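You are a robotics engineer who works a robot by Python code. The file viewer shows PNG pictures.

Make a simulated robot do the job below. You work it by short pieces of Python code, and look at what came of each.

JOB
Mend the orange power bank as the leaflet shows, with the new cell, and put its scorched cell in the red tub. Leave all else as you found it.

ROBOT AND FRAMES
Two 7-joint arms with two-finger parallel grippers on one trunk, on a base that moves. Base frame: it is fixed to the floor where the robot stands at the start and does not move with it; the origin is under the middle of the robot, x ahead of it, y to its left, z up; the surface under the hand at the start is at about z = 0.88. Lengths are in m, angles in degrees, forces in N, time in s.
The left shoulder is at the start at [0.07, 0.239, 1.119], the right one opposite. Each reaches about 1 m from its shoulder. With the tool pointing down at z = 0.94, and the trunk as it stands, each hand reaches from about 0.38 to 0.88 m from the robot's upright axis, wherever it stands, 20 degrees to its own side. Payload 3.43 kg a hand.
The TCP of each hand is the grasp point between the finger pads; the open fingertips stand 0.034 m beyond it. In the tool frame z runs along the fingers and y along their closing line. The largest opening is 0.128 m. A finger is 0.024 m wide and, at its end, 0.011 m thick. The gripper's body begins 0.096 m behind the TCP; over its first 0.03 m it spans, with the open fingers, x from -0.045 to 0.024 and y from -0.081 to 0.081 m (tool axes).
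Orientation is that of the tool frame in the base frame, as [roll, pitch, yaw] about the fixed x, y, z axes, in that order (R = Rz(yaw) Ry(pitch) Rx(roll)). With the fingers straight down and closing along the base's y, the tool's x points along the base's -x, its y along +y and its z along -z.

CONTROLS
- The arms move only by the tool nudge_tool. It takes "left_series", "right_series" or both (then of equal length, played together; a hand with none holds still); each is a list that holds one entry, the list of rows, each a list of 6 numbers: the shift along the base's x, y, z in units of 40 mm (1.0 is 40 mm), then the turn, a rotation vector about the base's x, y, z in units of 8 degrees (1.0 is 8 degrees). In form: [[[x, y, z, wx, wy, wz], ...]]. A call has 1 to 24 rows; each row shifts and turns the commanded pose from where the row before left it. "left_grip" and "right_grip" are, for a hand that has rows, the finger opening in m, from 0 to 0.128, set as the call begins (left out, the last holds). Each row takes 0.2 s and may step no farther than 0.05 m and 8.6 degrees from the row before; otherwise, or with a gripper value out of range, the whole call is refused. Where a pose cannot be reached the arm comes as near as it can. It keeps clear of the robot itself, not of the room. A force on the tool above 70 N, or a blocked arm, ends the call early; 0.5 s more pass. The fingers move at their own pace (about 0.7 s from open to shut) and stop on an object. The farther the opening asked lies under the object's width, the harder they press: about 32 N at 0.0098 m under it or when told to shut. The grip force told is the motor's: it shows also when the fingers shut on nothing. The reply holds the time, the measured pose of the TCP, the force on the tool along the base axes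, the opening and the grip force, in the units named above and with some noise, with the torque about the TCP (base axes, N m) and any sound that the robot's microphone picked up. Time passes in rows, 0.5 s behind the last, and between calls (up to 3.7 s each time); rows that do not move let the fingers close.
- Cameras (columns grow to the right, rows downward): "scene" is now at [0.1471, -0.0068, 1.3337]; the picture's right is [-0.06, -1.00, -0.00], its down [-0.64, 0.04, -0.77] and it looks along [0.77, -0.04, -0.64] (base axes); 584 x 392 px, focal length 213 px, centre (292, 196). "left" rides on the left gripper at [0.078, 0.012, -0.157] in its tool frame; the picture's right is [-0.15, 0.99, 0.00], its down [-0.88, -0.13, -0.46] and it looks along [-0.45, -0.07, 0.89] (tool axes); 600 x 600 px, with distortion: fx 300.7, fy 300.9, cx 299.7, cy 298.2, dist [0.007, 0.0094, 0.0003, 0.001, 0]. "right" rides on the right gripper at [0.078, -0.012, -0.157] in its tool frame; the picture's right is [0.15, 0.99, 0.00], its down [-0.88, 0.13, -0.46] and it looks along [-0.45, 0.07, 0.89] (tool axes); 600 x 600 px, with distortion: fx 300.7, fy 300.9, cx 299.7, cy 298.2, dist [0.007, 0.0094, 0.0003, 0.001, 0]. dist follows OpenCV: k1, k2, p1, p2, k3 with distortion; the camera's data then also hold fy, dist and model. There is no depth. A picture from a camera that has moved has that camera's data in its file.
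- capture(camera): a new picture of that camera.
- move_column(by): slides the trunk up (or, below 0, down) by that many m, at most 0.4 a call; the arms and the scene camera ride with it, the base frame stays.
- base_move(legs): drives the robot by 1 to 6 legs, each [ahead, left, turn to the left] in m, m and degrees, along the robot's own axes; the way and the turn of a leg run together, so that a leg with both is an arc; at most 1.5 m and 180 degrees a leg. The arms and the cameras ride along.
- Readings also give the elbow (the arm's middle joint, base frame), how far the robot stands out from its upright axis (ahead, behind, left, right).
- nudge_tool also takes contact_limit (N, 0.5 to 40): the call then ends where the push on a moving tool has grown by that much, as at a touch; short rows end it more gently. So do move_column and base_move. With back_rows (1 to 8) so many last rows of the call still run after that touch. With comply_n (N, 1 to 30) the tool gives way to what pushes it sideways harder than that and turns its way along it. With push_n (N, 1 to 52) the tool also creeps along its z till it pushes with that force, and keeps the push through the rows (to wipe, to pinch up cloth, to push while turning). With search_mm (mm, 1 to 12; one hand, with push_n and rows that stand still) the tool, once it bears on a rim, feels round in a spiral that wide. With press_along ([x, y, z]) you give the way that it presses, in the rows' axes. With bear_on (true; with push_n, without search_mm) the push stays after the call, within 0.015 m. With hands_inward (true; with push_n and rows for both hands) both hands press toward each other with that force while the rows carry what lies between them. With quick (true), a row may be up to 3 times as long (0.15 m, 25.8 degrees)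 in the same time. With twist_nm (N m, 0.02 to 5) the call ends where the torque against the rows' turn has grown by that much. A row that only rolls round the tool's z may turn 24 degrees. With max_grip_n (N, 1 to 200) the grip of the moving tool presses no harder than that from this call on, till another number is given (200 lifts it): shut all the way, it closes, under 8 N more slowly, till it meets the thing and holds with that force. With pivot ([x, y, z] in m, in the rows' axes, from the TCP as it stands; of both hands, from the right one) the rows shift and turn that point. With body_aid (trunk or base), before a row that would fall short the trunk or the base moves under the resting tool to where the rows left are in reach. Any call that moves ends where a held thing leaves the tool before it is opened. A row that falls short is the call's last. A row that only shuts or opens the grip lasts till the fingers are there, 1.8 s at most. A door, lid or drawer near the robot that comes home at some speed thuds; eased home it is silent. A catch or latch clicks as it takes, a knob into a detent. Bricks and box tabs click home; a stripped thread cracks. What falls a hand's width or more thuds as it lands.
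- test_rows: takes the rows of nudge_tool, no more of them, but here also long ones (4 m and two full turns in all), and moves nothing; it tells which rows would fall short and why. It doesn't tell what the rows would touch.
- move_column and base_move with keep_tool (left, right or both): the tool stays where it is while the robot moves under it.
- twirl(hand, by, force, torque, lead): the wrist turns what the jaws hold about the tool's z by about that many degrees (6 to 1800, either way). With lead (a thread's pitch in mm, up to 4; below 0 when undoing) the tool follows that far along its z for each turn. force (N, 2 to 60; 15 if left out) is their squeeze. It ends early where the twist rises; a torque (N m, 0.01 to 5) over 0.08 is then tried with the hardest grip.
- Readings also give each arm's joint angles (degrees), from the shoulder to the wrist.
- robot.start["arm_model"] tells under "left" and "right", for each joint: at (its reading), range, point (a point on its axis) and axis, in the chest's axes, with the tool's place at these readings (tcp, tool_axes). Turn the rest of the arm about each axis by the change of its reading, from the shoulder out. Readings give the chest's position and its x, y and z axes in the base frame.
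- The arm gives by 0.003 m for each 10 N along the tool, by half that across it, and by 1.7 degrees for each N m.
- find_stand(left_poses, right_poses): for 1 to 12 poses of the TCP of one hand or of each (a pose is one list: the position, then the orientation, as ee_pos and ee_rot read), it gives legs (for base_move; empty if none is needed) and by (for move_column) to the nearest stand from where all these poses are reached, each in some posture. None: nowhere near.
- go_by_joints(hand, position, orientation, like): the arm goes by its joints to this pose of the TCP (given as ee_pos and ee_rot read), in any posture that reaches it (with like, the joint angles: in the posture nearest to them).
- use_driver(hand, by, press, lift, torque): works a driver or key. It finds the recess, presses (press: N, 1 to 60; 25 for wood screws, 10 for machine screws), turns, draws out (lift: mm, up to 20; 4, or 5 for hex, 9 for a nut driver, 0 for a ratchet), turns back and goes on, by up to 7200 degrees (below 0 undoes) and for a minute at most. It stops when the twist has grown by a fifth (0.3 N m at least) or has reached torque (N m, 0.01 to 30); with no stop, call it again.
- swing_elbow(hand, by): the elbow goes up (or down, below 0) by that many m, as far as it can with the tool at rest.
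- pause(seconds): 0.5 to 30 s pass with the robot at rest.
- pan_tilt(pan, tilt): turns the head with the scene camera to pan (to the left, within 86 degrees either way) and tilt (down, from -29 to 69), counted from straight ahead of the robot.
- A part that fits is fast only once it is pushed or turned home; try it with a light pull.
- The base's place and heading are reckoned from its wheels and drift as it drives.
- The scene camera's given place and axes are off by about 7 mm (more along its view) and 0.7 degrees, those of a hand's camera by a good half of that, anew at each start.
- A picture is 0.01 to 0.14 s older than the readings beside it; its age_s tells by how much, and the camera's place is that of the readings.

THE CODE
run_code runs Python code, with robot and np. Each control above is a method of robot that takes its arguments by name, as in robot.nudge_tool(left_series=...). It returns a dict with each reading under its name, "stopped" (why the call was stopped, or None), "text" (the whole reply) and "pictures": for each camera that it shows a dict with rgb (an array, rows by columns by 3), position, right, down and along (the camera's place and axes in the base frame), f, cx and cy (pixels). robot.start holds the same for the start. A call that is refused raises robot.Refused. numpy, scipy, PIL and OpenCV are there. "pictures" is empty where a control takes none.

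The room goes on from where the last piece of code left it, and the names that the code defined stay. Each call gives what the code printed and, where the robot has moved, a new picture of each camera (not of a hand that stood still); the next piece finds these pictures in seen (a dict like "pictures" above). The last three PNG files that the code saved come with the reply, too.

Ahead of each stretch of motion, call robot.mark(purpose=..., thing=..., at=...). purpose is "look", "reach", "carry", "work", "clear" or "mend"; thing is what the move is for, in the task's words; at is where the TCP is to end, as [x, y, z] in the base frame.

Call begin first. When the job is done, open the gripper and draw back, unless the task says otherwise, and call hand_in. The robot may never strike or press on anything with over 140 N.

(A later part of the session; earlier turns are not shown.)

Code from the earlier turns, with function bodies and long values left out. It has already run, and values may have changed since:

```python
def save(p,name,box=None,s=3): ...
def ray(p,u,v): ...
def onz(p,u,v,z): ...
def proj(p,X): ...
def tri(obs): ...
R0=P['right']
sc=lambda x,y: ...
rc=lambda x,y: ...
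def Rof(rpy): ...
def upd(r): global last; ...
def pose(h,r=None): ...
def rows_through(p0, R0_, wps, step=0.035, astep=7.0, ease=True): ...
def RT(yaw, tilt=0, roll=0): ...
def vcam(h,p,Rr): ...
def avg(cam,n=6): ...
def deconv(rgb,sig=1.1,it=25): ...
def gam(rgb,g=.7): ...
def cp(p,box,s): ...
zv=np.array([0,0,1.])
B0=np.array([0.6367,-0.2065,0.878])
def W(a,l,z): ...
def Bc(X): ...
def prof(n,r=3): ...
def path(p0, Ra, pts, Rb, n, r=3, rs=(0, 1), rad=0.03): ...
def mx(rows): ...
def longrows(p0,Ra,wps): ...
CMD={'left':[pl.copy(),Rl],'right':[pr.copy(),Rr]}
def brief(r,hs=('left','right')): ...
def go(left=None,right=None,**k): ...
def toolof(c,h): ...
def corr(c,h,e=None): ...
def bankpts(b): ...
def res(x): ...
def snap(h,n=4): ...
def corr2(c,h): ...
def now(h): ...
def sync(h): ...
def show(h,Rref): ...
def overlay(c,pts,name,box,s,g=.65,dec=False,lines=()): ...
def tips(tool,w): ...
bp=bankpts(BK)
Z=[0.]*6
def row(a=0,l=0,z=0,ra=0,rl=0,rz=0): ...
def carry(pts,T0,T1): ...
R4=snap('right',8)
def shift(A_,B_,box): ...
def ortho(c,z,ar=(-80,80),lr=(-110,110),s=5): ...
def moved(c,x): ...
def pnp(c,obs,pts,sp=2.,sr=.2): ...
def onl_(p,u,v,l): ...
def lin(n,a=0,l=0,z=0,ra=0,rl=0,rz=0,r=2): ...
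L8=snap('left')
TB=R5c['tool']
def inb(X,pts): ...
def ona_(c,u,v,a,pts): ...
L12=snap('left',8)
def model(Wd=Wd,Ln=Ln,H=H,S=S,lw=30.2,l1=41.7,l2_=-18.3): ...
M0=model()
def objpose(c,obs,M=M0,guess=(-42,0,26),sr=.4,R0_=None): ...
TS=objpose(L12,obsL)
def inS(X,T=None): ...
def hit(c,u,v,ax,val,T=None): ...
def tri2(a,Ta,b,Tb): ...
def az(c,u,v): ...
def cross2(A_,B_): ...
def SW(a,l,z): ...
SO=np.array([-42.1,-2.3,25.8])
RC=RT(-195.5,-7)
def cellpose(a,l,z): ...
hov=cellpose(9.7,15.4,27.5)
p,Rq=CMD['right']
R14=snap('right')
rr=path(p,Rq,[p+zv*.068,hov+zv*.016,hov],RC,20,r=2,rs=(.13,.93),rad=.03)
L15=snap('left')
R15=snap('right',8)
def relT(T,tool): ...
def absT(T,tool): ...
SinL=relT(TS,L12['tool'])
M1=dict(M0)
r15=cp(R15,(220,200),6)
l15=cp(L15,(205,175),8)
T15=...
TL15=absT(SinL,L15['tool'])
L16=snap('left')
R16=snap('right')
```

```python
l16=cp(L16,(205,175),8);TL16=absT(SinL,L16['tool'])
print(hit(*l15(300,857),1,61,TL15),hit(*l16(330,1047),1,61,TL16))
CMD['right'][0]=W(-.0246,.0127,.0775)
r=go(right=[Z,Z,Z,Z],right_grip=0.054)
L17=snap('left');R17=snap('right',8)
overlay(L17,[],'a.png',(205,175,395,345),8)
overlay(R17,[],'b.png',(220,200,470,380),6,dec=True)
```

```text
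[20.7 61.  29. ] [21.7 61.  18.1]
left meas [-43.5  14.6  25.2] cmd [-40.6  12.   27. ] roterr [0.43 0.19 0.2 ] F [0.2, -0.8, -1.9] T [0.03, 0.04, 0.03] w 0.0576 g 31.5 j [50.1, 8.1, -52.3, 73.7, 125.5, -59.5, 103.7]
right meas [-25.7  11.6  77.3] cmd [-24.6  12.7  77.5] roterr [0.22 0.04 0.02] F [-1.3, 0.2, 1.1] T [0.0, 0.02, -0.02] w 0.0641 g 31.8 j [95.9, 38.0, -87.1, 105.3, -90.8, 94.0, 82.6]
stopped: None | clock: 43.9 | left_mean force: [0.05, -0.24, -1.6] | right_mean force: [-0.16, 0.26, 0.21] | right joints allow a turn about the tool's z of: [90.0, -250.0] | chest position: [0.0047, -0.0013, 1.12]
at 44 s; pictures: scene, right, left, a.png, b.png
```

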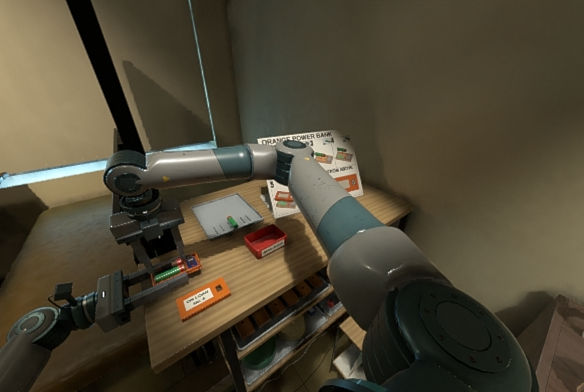

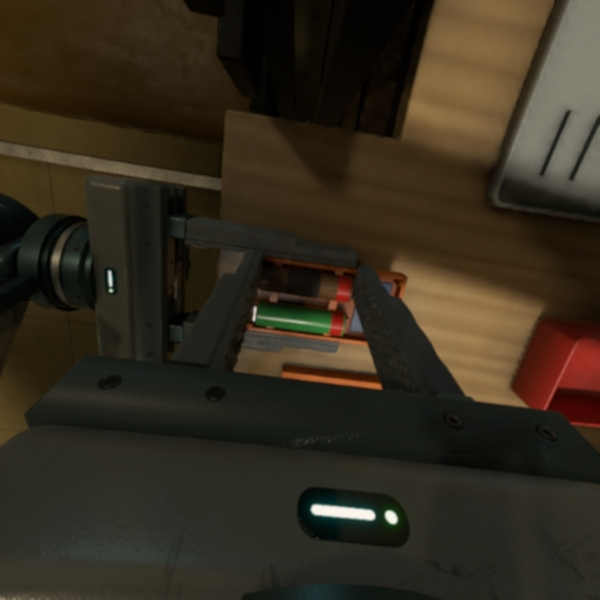

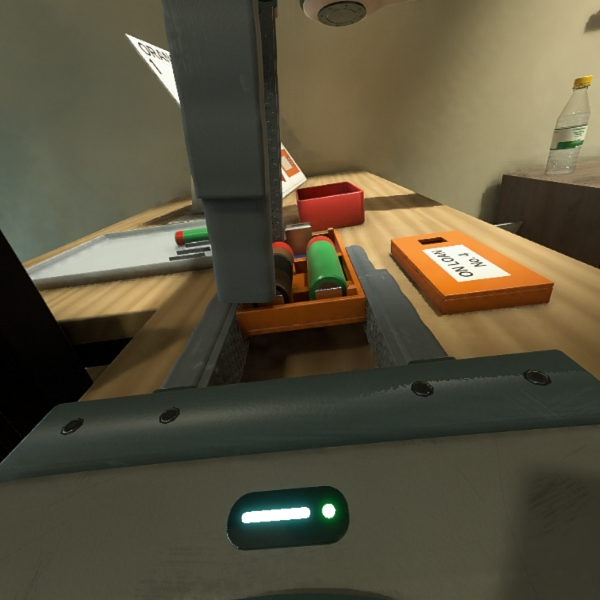

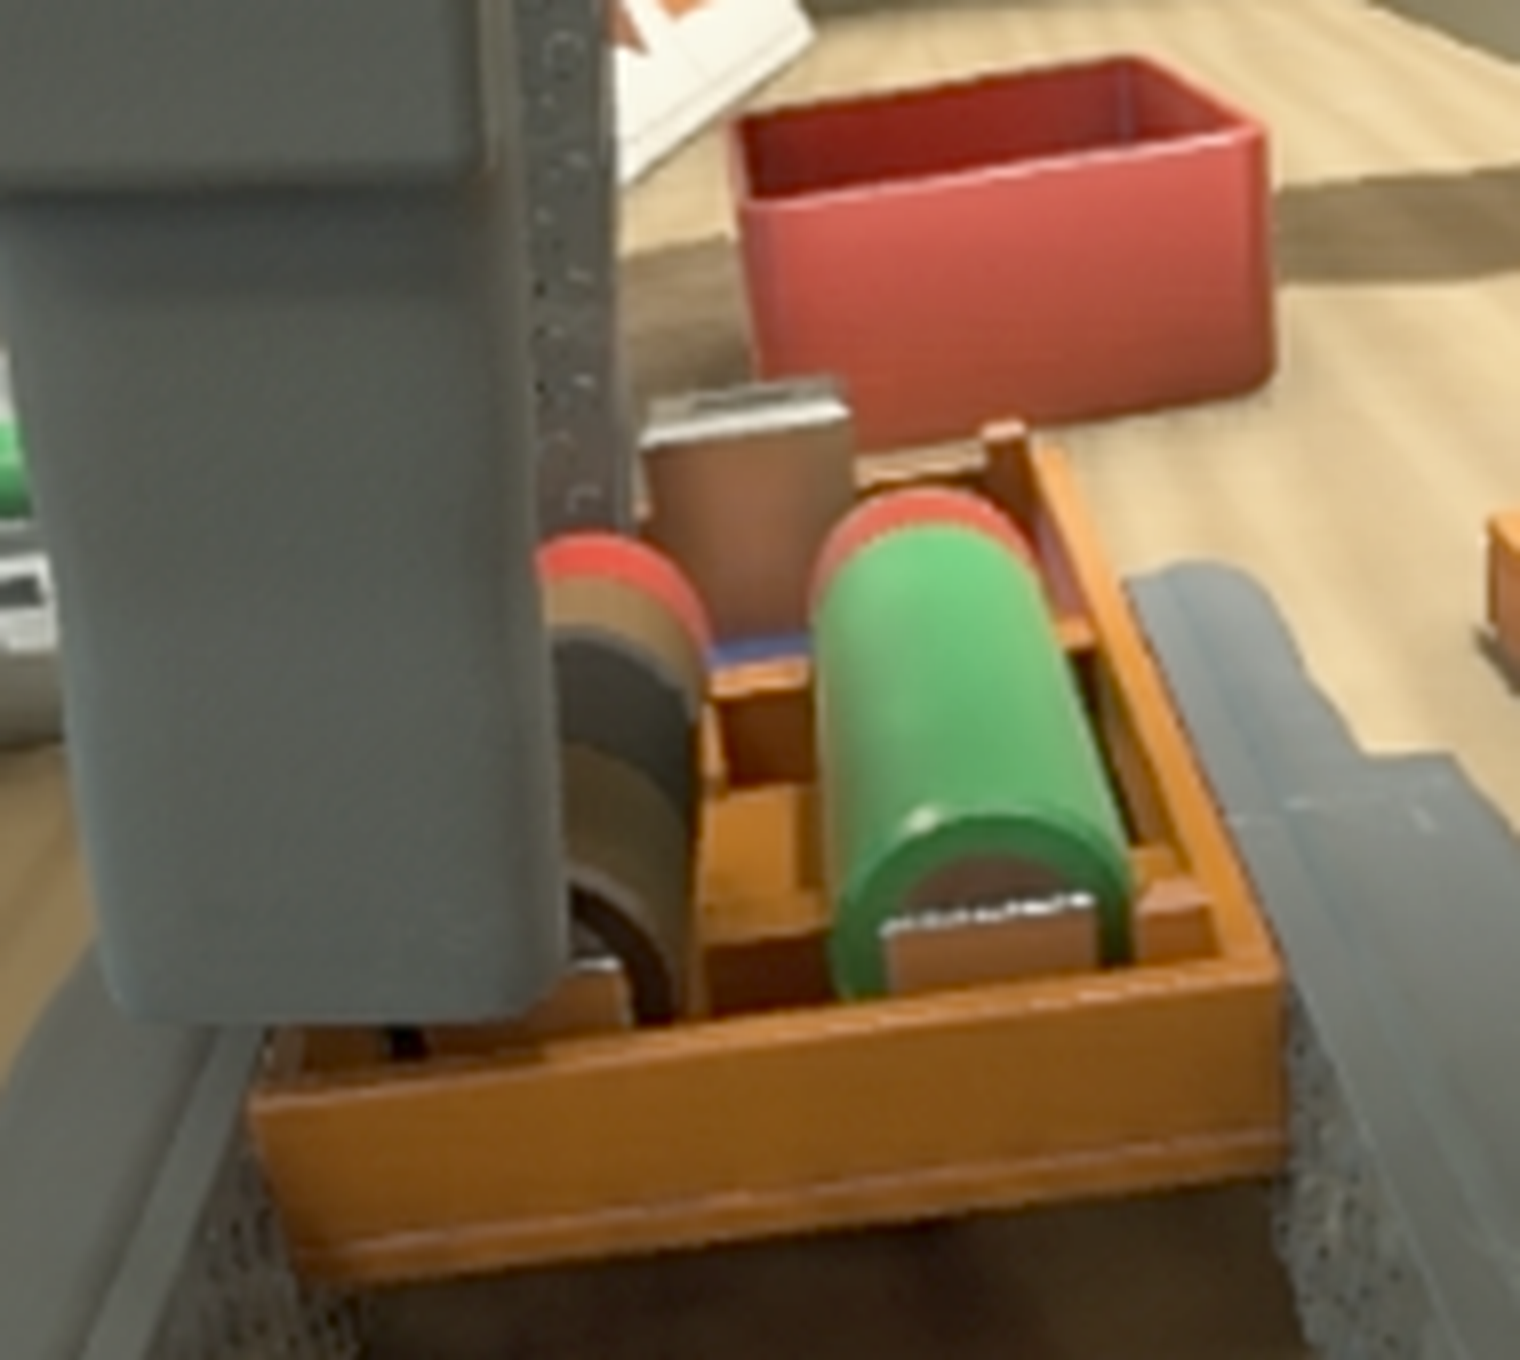

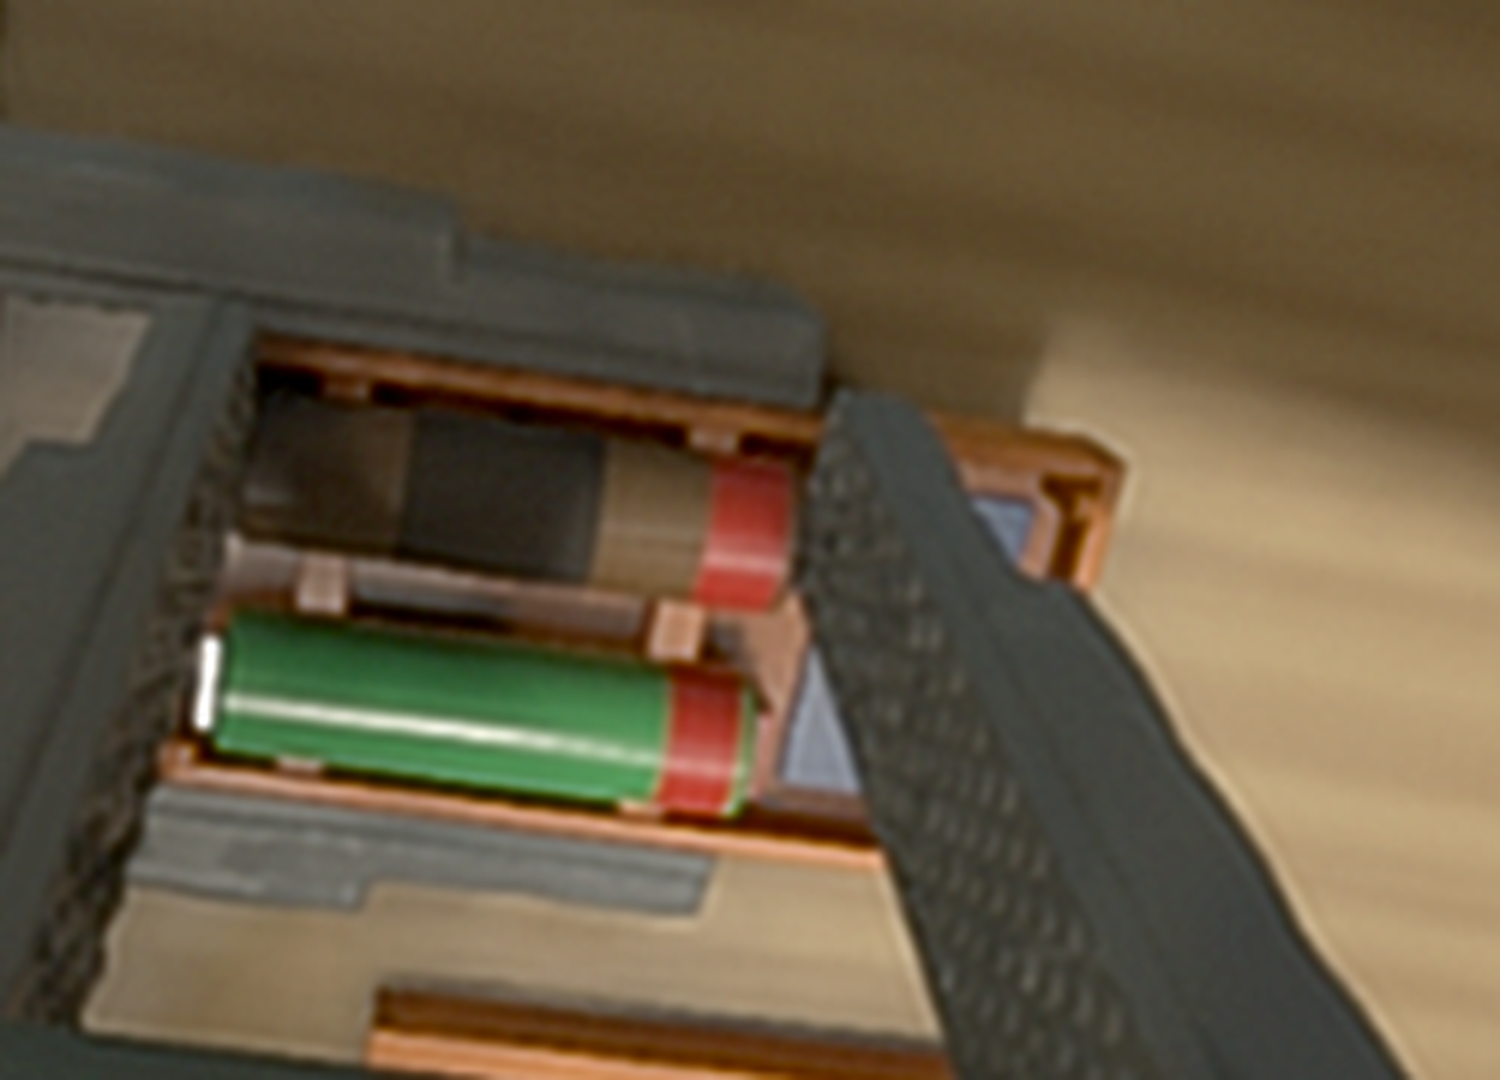

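```python
SEAT=[CMD['right'][0].copy(),CMD['right'][1]]
robot.mark(purpose="work", thing="scorched cell", at=(SEAT[0]+zv*.03).round(4).tolist())
r=go(right=[row(z=1.5),row(z=2),row(z=2),row(z=2),Z,Z,Z])
L18=snap('left');R18=snap('right',8)
overlay(L18,[],'a.png',(205,175,395,345),8)
overlay(R18,[],'b.png',(220,200,470,380),6,dec=True)
```

```text
left meas [-42.9  13.4  27.3] cmd [-40.6  12.   27. ] roterr [ 0.2  -0.04  0.1 ] F [0.9, -0.7, 5.9] T [-0.01, -0.05, 0.0] w 0.0576 g 31.6 j [50.2, 8.1, -52.1, 73.8, 125.6, -59.5, 103.6]
right meas [-25.   11.5  82.4] cmd [-24.6  12.7  85. ] roterr [0.31 0.02 0.04] F [-0.7, 0.1, -7.2] T [0.01, 0.02, -0.01] w 0.0641 g 31.0 j [96.3, 38.0, -86.8, 105.1, -90.4, 94.3, 82.4]
stopped: None | clock: 45.4 | left_mean force: [0.66, -0.3, 4.87] | right_mean force: [-0.82, 0.67, -6.49] | right joints allow a turn about the tool's z of: [90.0, -250.0] | chest position: [0.0047, -0.0013, 1.12]
at 45 s; pictures: scene, right, left, a.png, b.png
```

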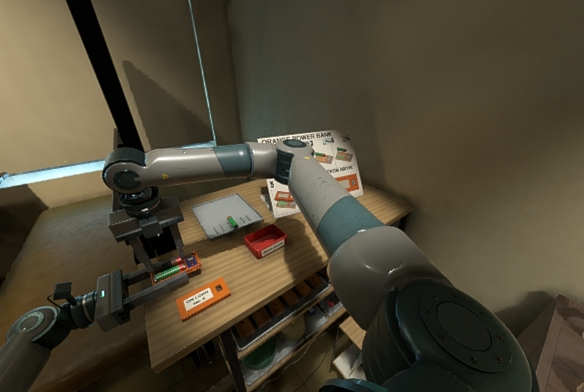

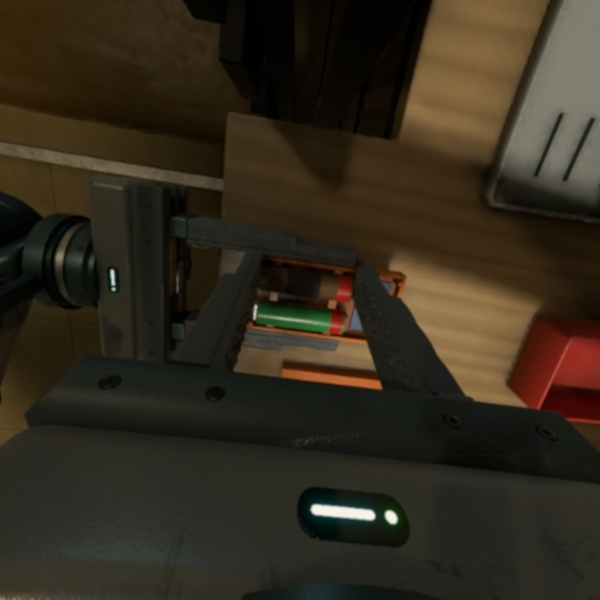

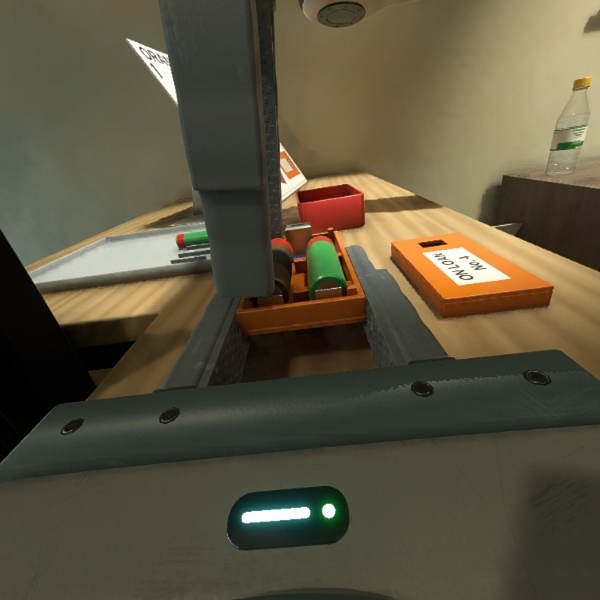

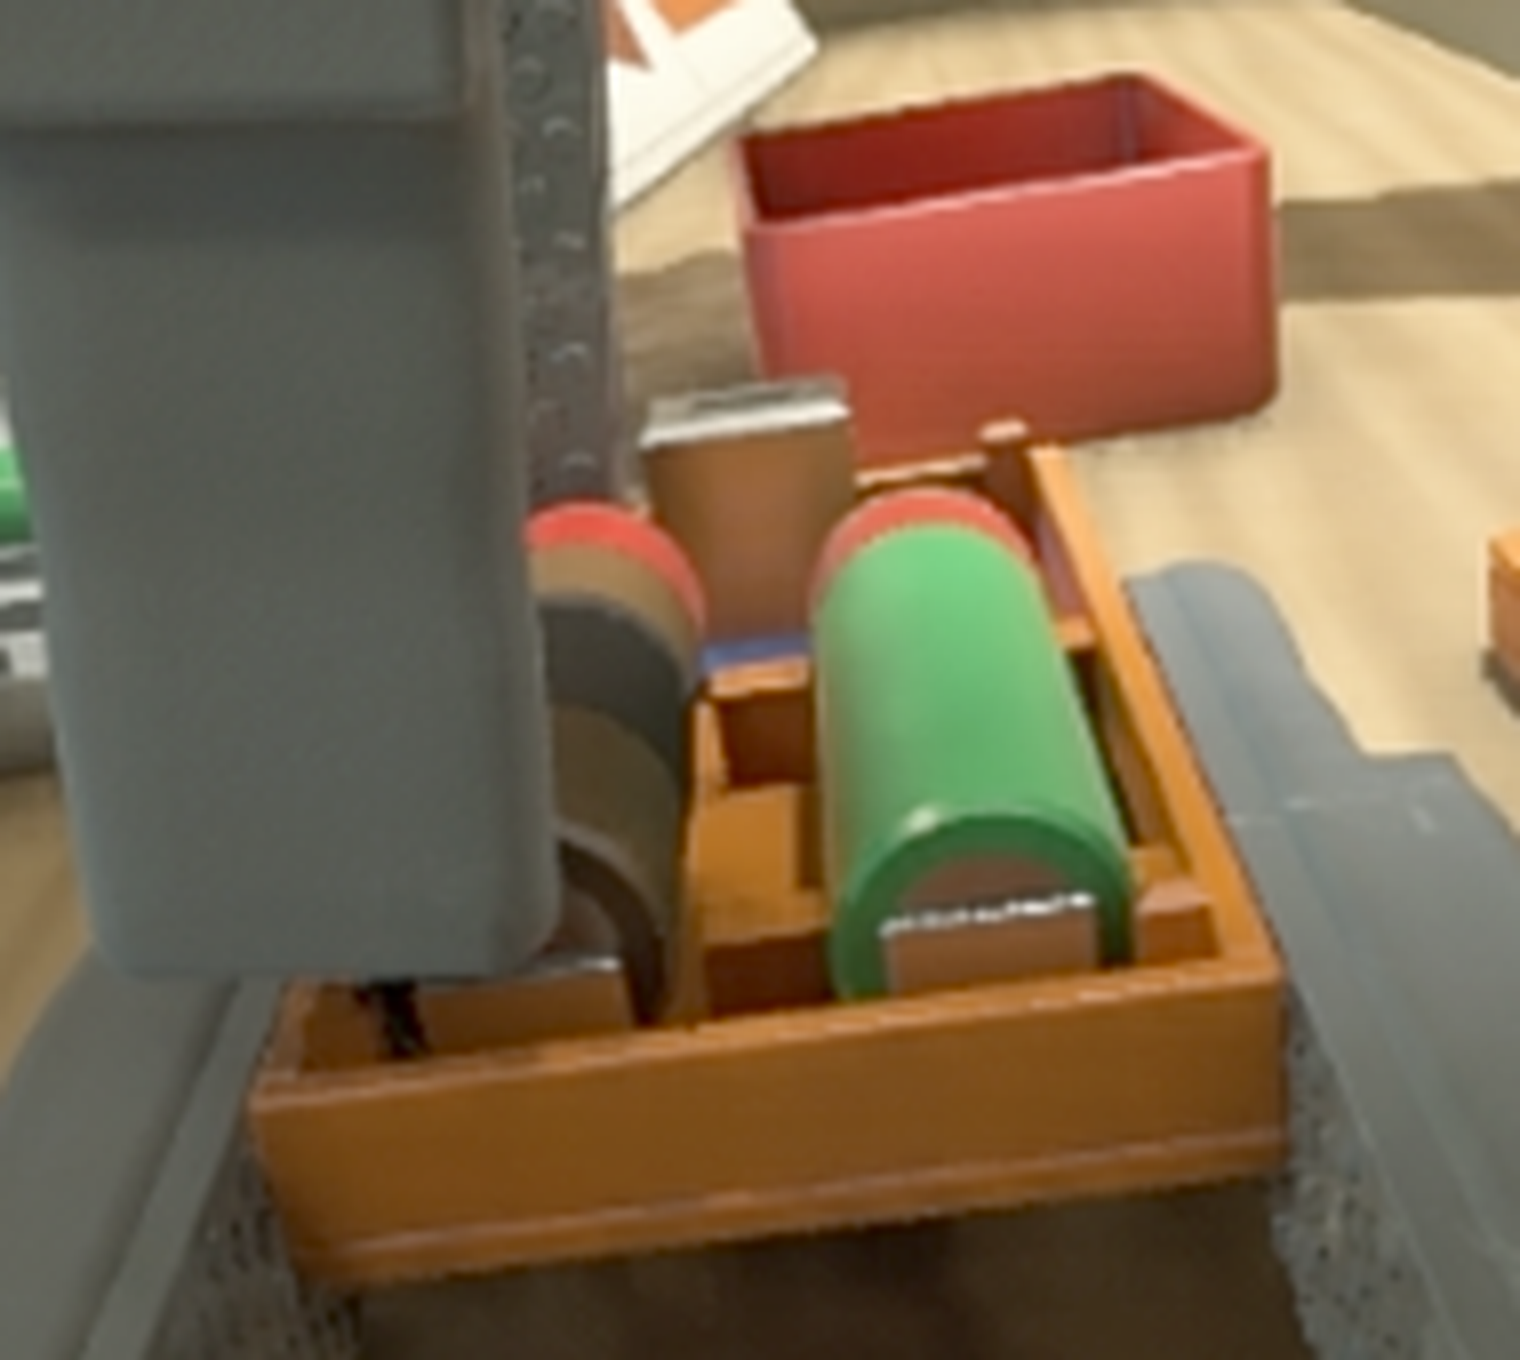

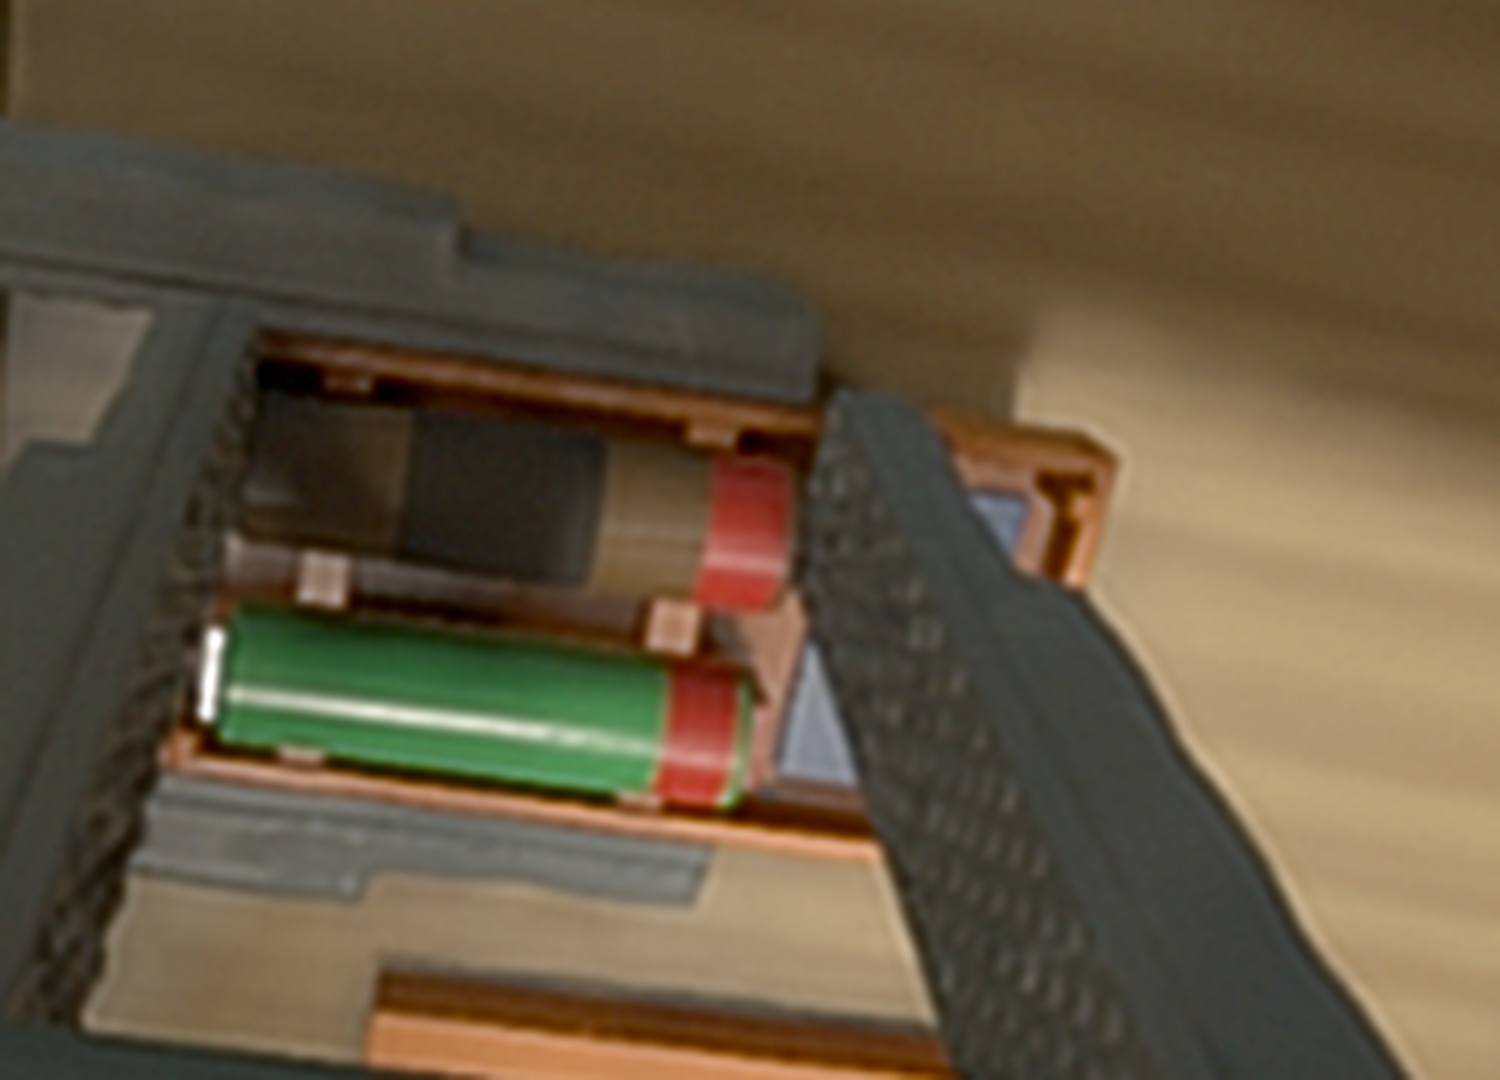

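```python
r=go(right=[row(a=-.3,z=2.5),row(z=3),row(z=3.5),row(z=4.5),row(z=5),row(z=4)])
L19=snap('left');R19=snap('right',8)
overlay(L19,[],'a.png',(165,165,395,345),7)
overlay(R19,[],'b.png',(220,150,600,450),4,dec=True)
R0c=corr2(R0,'right');overlay(R0c,[],'c.png',(170,170,330,310),8,dec=True)
```

```text
left meas [-43.2  12.6  25.5] cmd [-40.6  12.   27. ] roterr [ 0.38  0.09 -0.1 ] F [-0.2, -0.2, -1.2] T [-0.01, 0.0, 0.03] w 0.0576 g 31.8 j [50.1, 8.1, -52.2, 73.7, 125.6, -59.5, 103.6]
right meas [-24.5  12.9 104.9] cmd [-24.9  12.7 107.5] roterr [0.31 0.02 0.04] F [-0.4, 0.0, -0.9] T [0.01, -0.03, 0.02] w 0.0641 g 31.0 j [98.1, 37.7, -85.7, 104.5, -88.6, 96.1, 82.2]
stopped: None | clock: 47.3 | right joints allow a turn about the tool's z of: [90.0, -250.0] | chest position: [0.0047, -0.0013, 1.12] | heard: pop
at 47 s; pictures: scene, right, left, a.png, b.png, c.png
```

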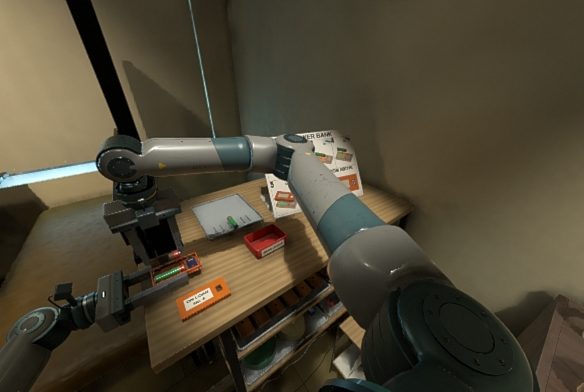

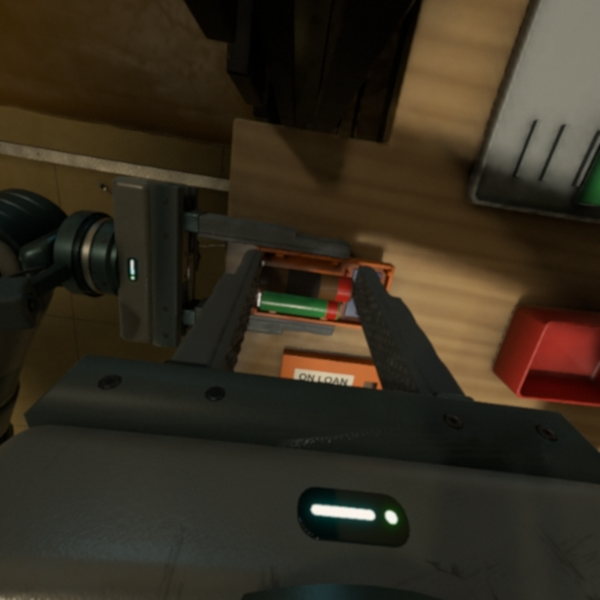

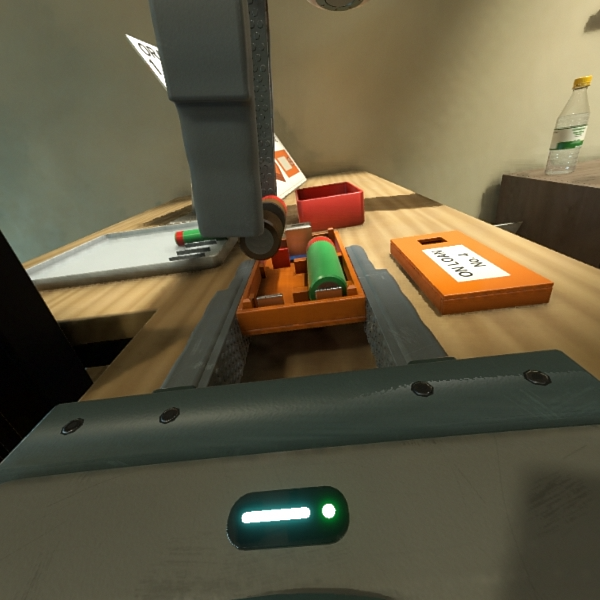

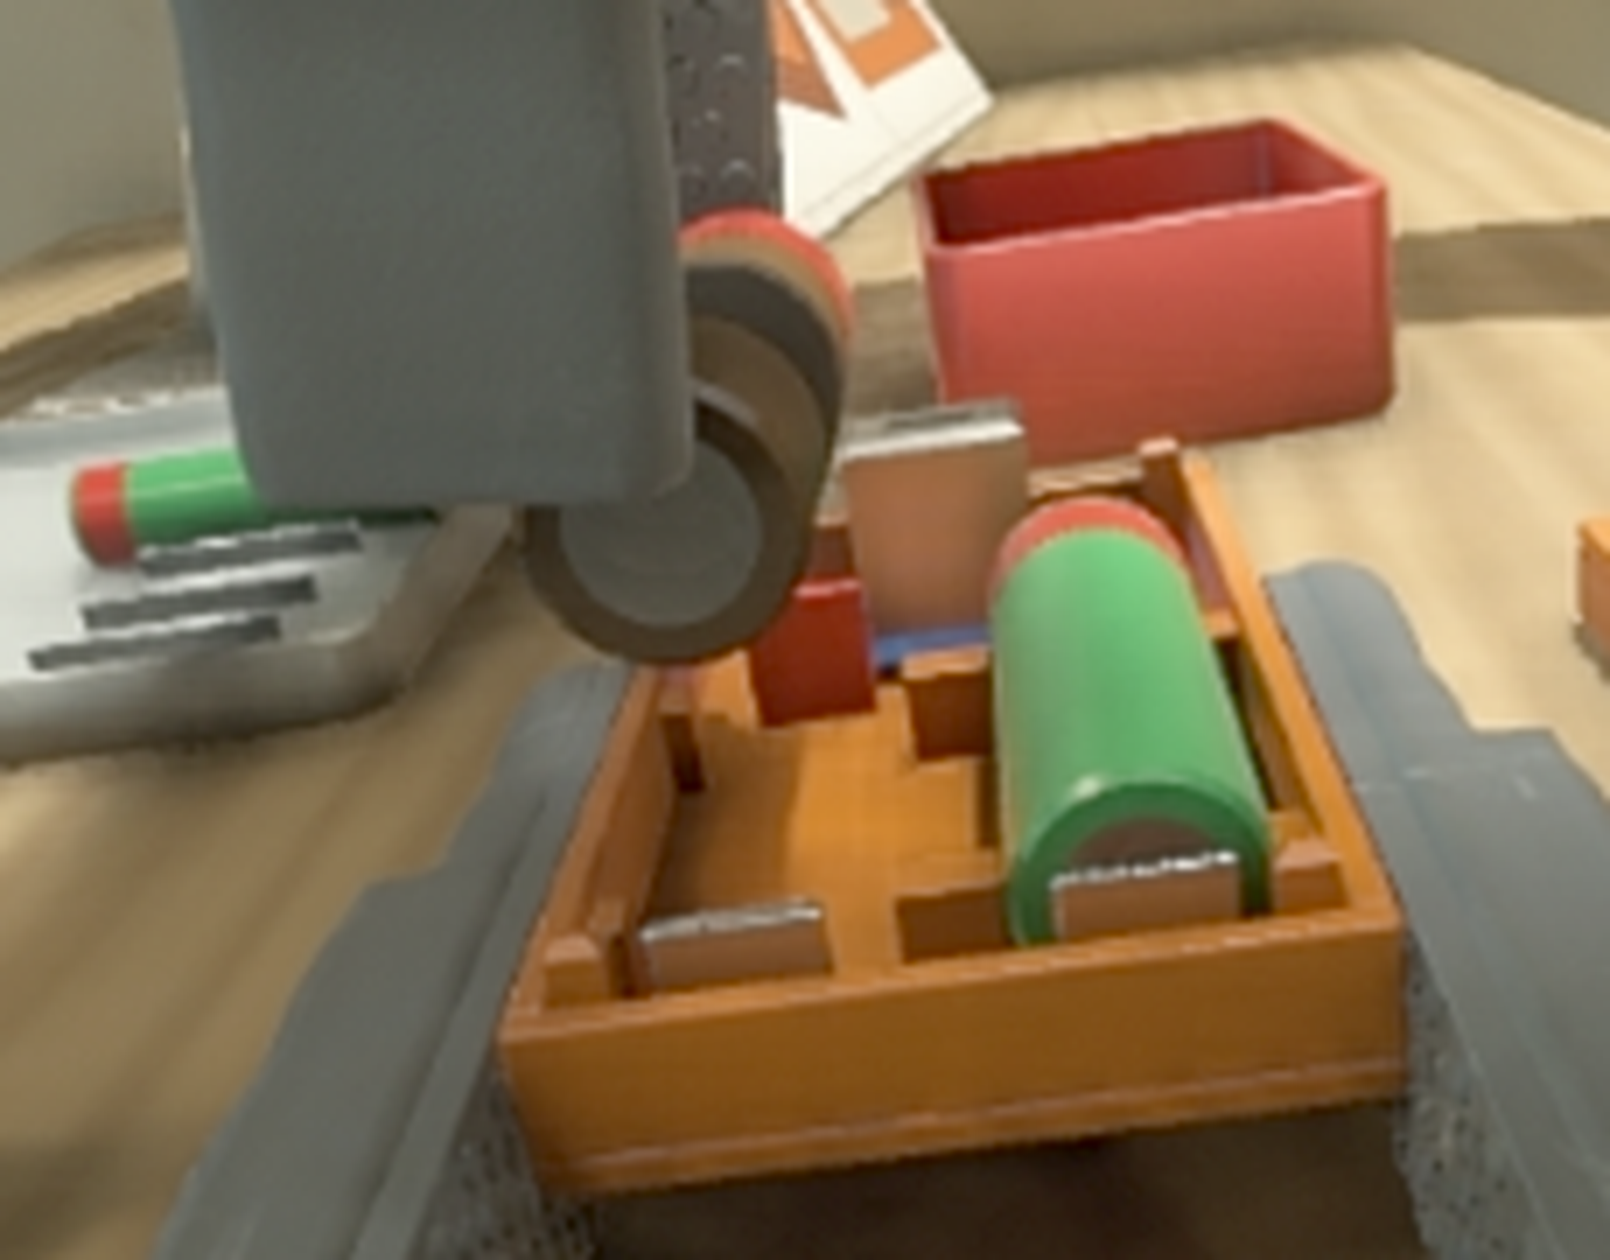

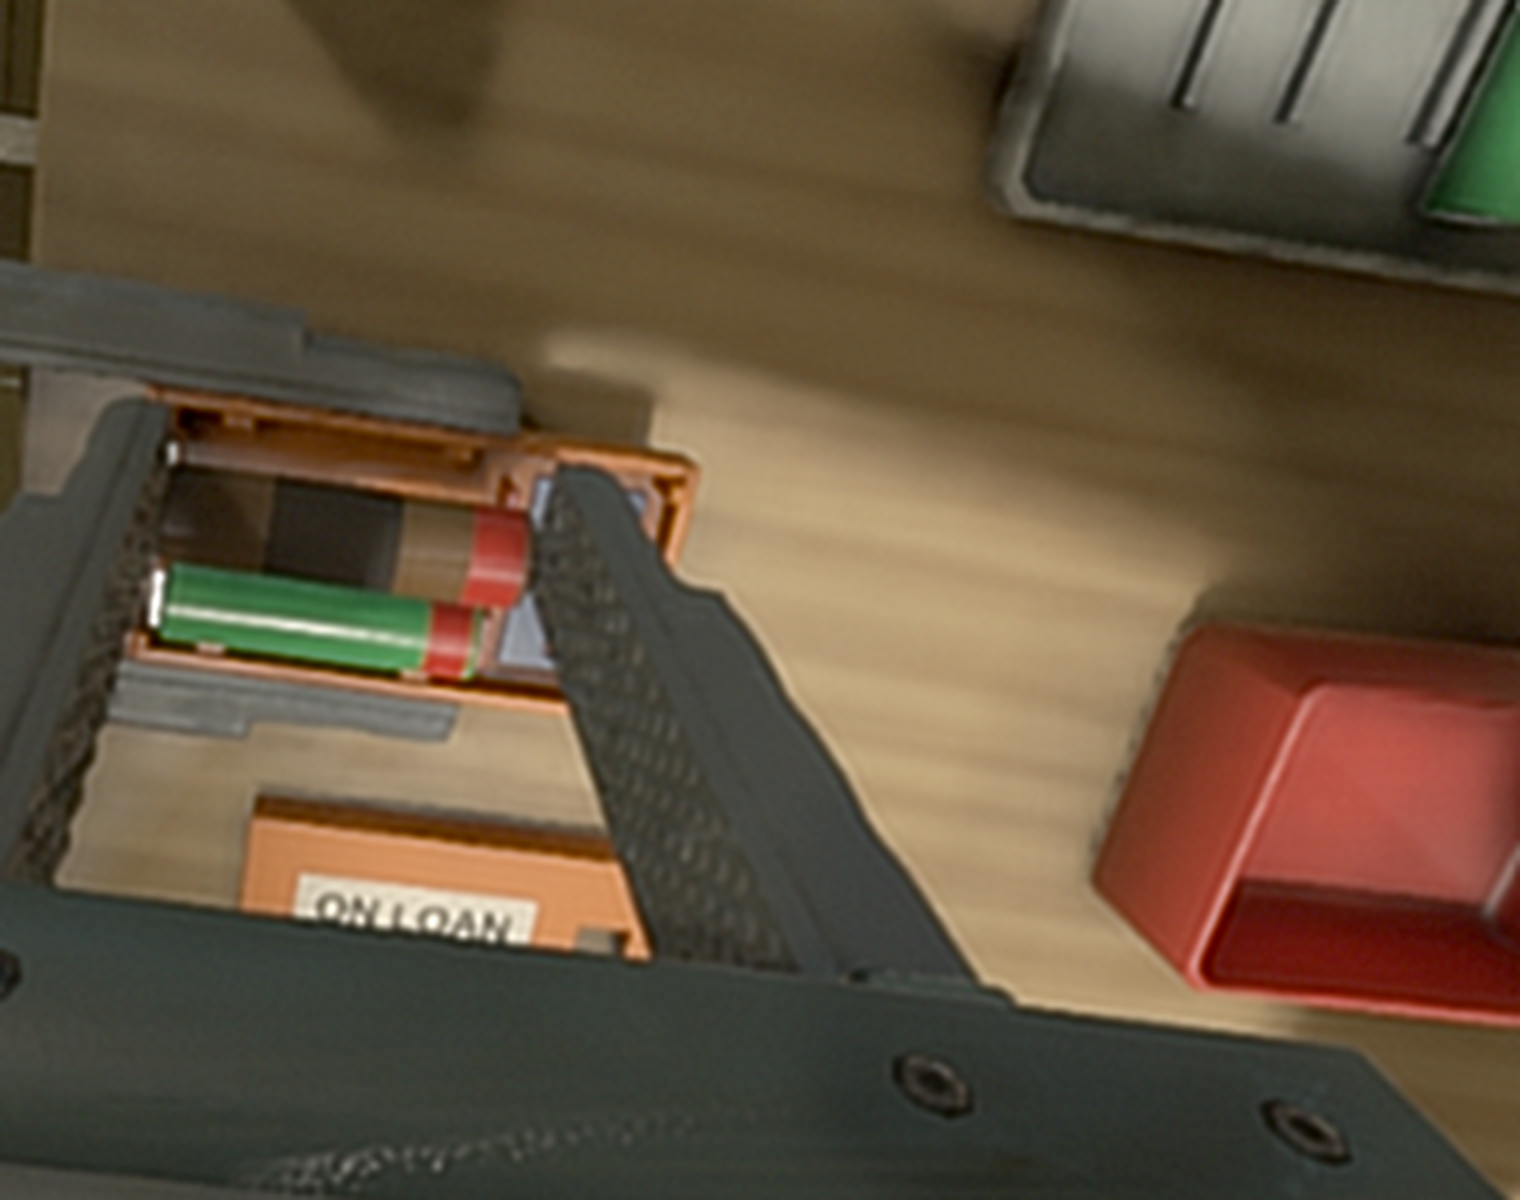

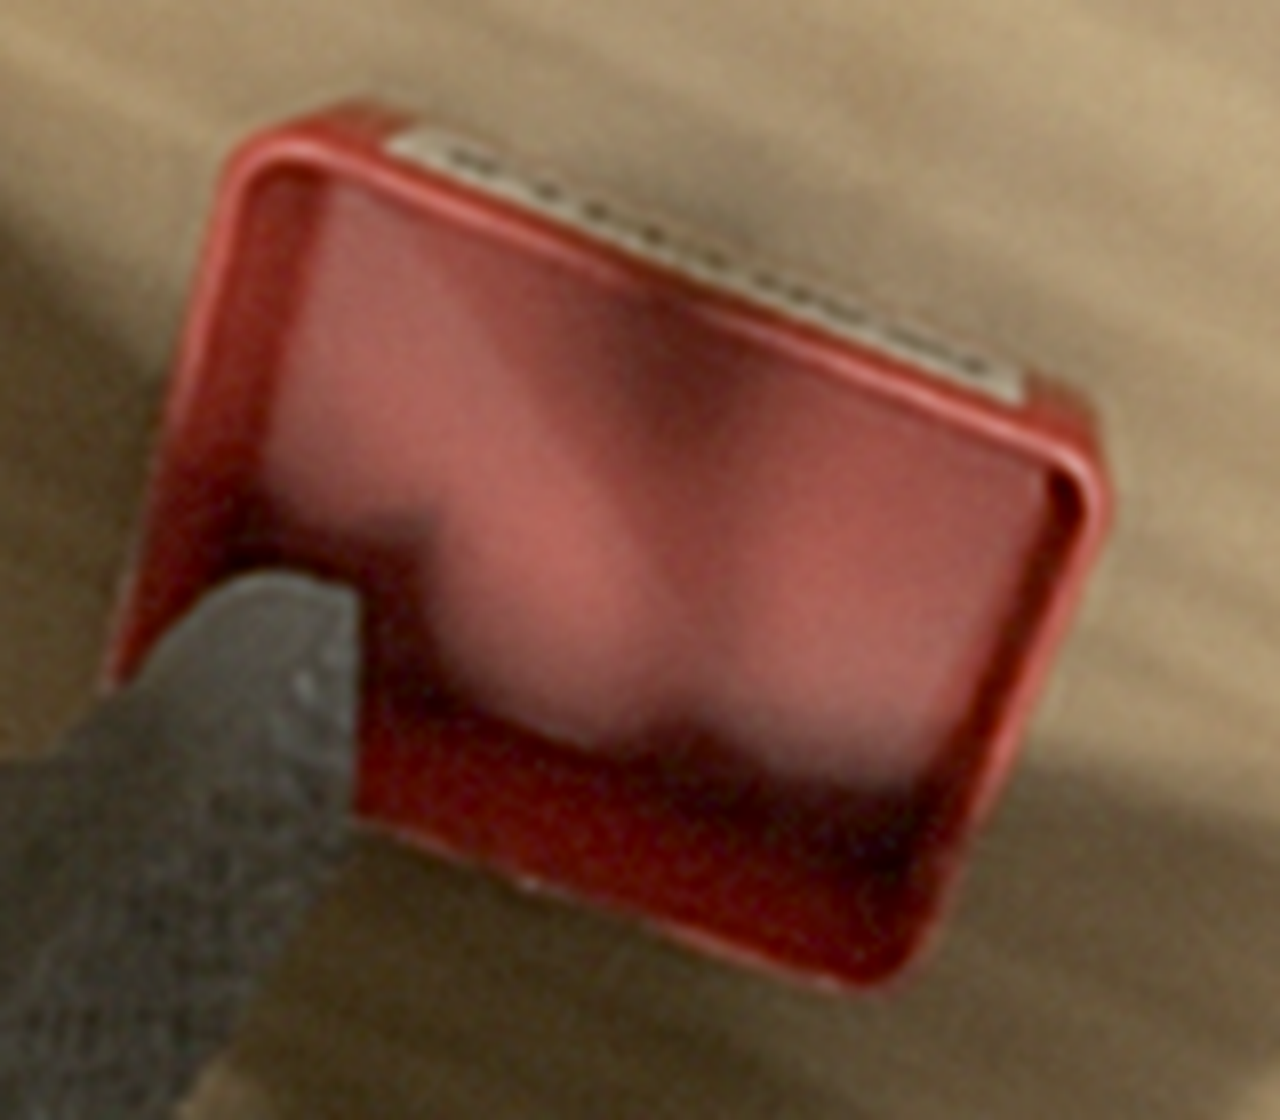

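```python
r0=cp(R0c,(170,170),8);r19=cp(R19,(220,150),4);l19=cp(L19,(165,165),7)
for n,ob in dict(NL=[r0(1092,472),r19(1200,980),l19(1378,185)],FL=[r0(895,985),r19(1315,688),l19(935,250)],NR=[r0(255,160),l19(1272,120)]).items():
    X,e_=tri(ob);print(n,Bc(X),np.round(e_,4))
zr=42
print('inner rim',[Bc(onz(*r0(*q),B0[2]+zr/1000)) for q in((243,200),(130,640),(1085,520),(935,900),(330,170),(1050,465),(380,815),(820,975))])
print('floor',[Bc(onz(*r0(*q),B0[2]+.004)) for q in((328,200),(268,450),(1040,500),(945,740))])
print('R19 rim',[Bc(onz(*r19(*q),B0[2]+zr/1000)) for q in((1302,712),(1203,950),(1340,686),(1510,703),(1230,992),(1510,1016))])
r4=cp(R4,(0,255),10)
overlay(R4,[],'a.png',(0,255,130,375),10,dec=True)
overlay(L8,[],'b.png',(185,195,265,245),14)
```

```text
NL [-117.3 -201.7   40.2] [0.0009 0.0012 0.0013]
FL [ -43.4 -197.1   40.4] [0.0002 0.0005 0.0005]
NR [-112.3 -302.3   39.2] [0.0019 0.0019]
inner rim [array([-106.3, -302.2,   42. ]), array([ -50.2, -301.3,   42. ]), array([-111.3, -199.8,   42. ]), array([ -57.8, -197. ,   42. ]), array([-113.4, -294.1,   42. ]), array([-115.7, -206.3,   42. ]), array([ -40.2, -266.5,   42. ]), array([ -41.7, -206.8,   42. ])]
floor [array([-100.8, -300.9,    4. ]), array([ -66.5, -299.4,    4. ]), array([-102.1, -201.6,    4. ]), array([ -65.1, -200. ,    4. ])]
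R19 rim [array([ -48.9, -195.8,   42. ]), array([-109., -199.,   42.]), array([ -42.1, -201. ,   42. ]), array([ -40.9, -237.1,   42. ]), array([-119.1, -209.6,   42. ]), array([-116.2, -275. ,   42. ])]
at 47 s; pictures: a.png, b.png
```

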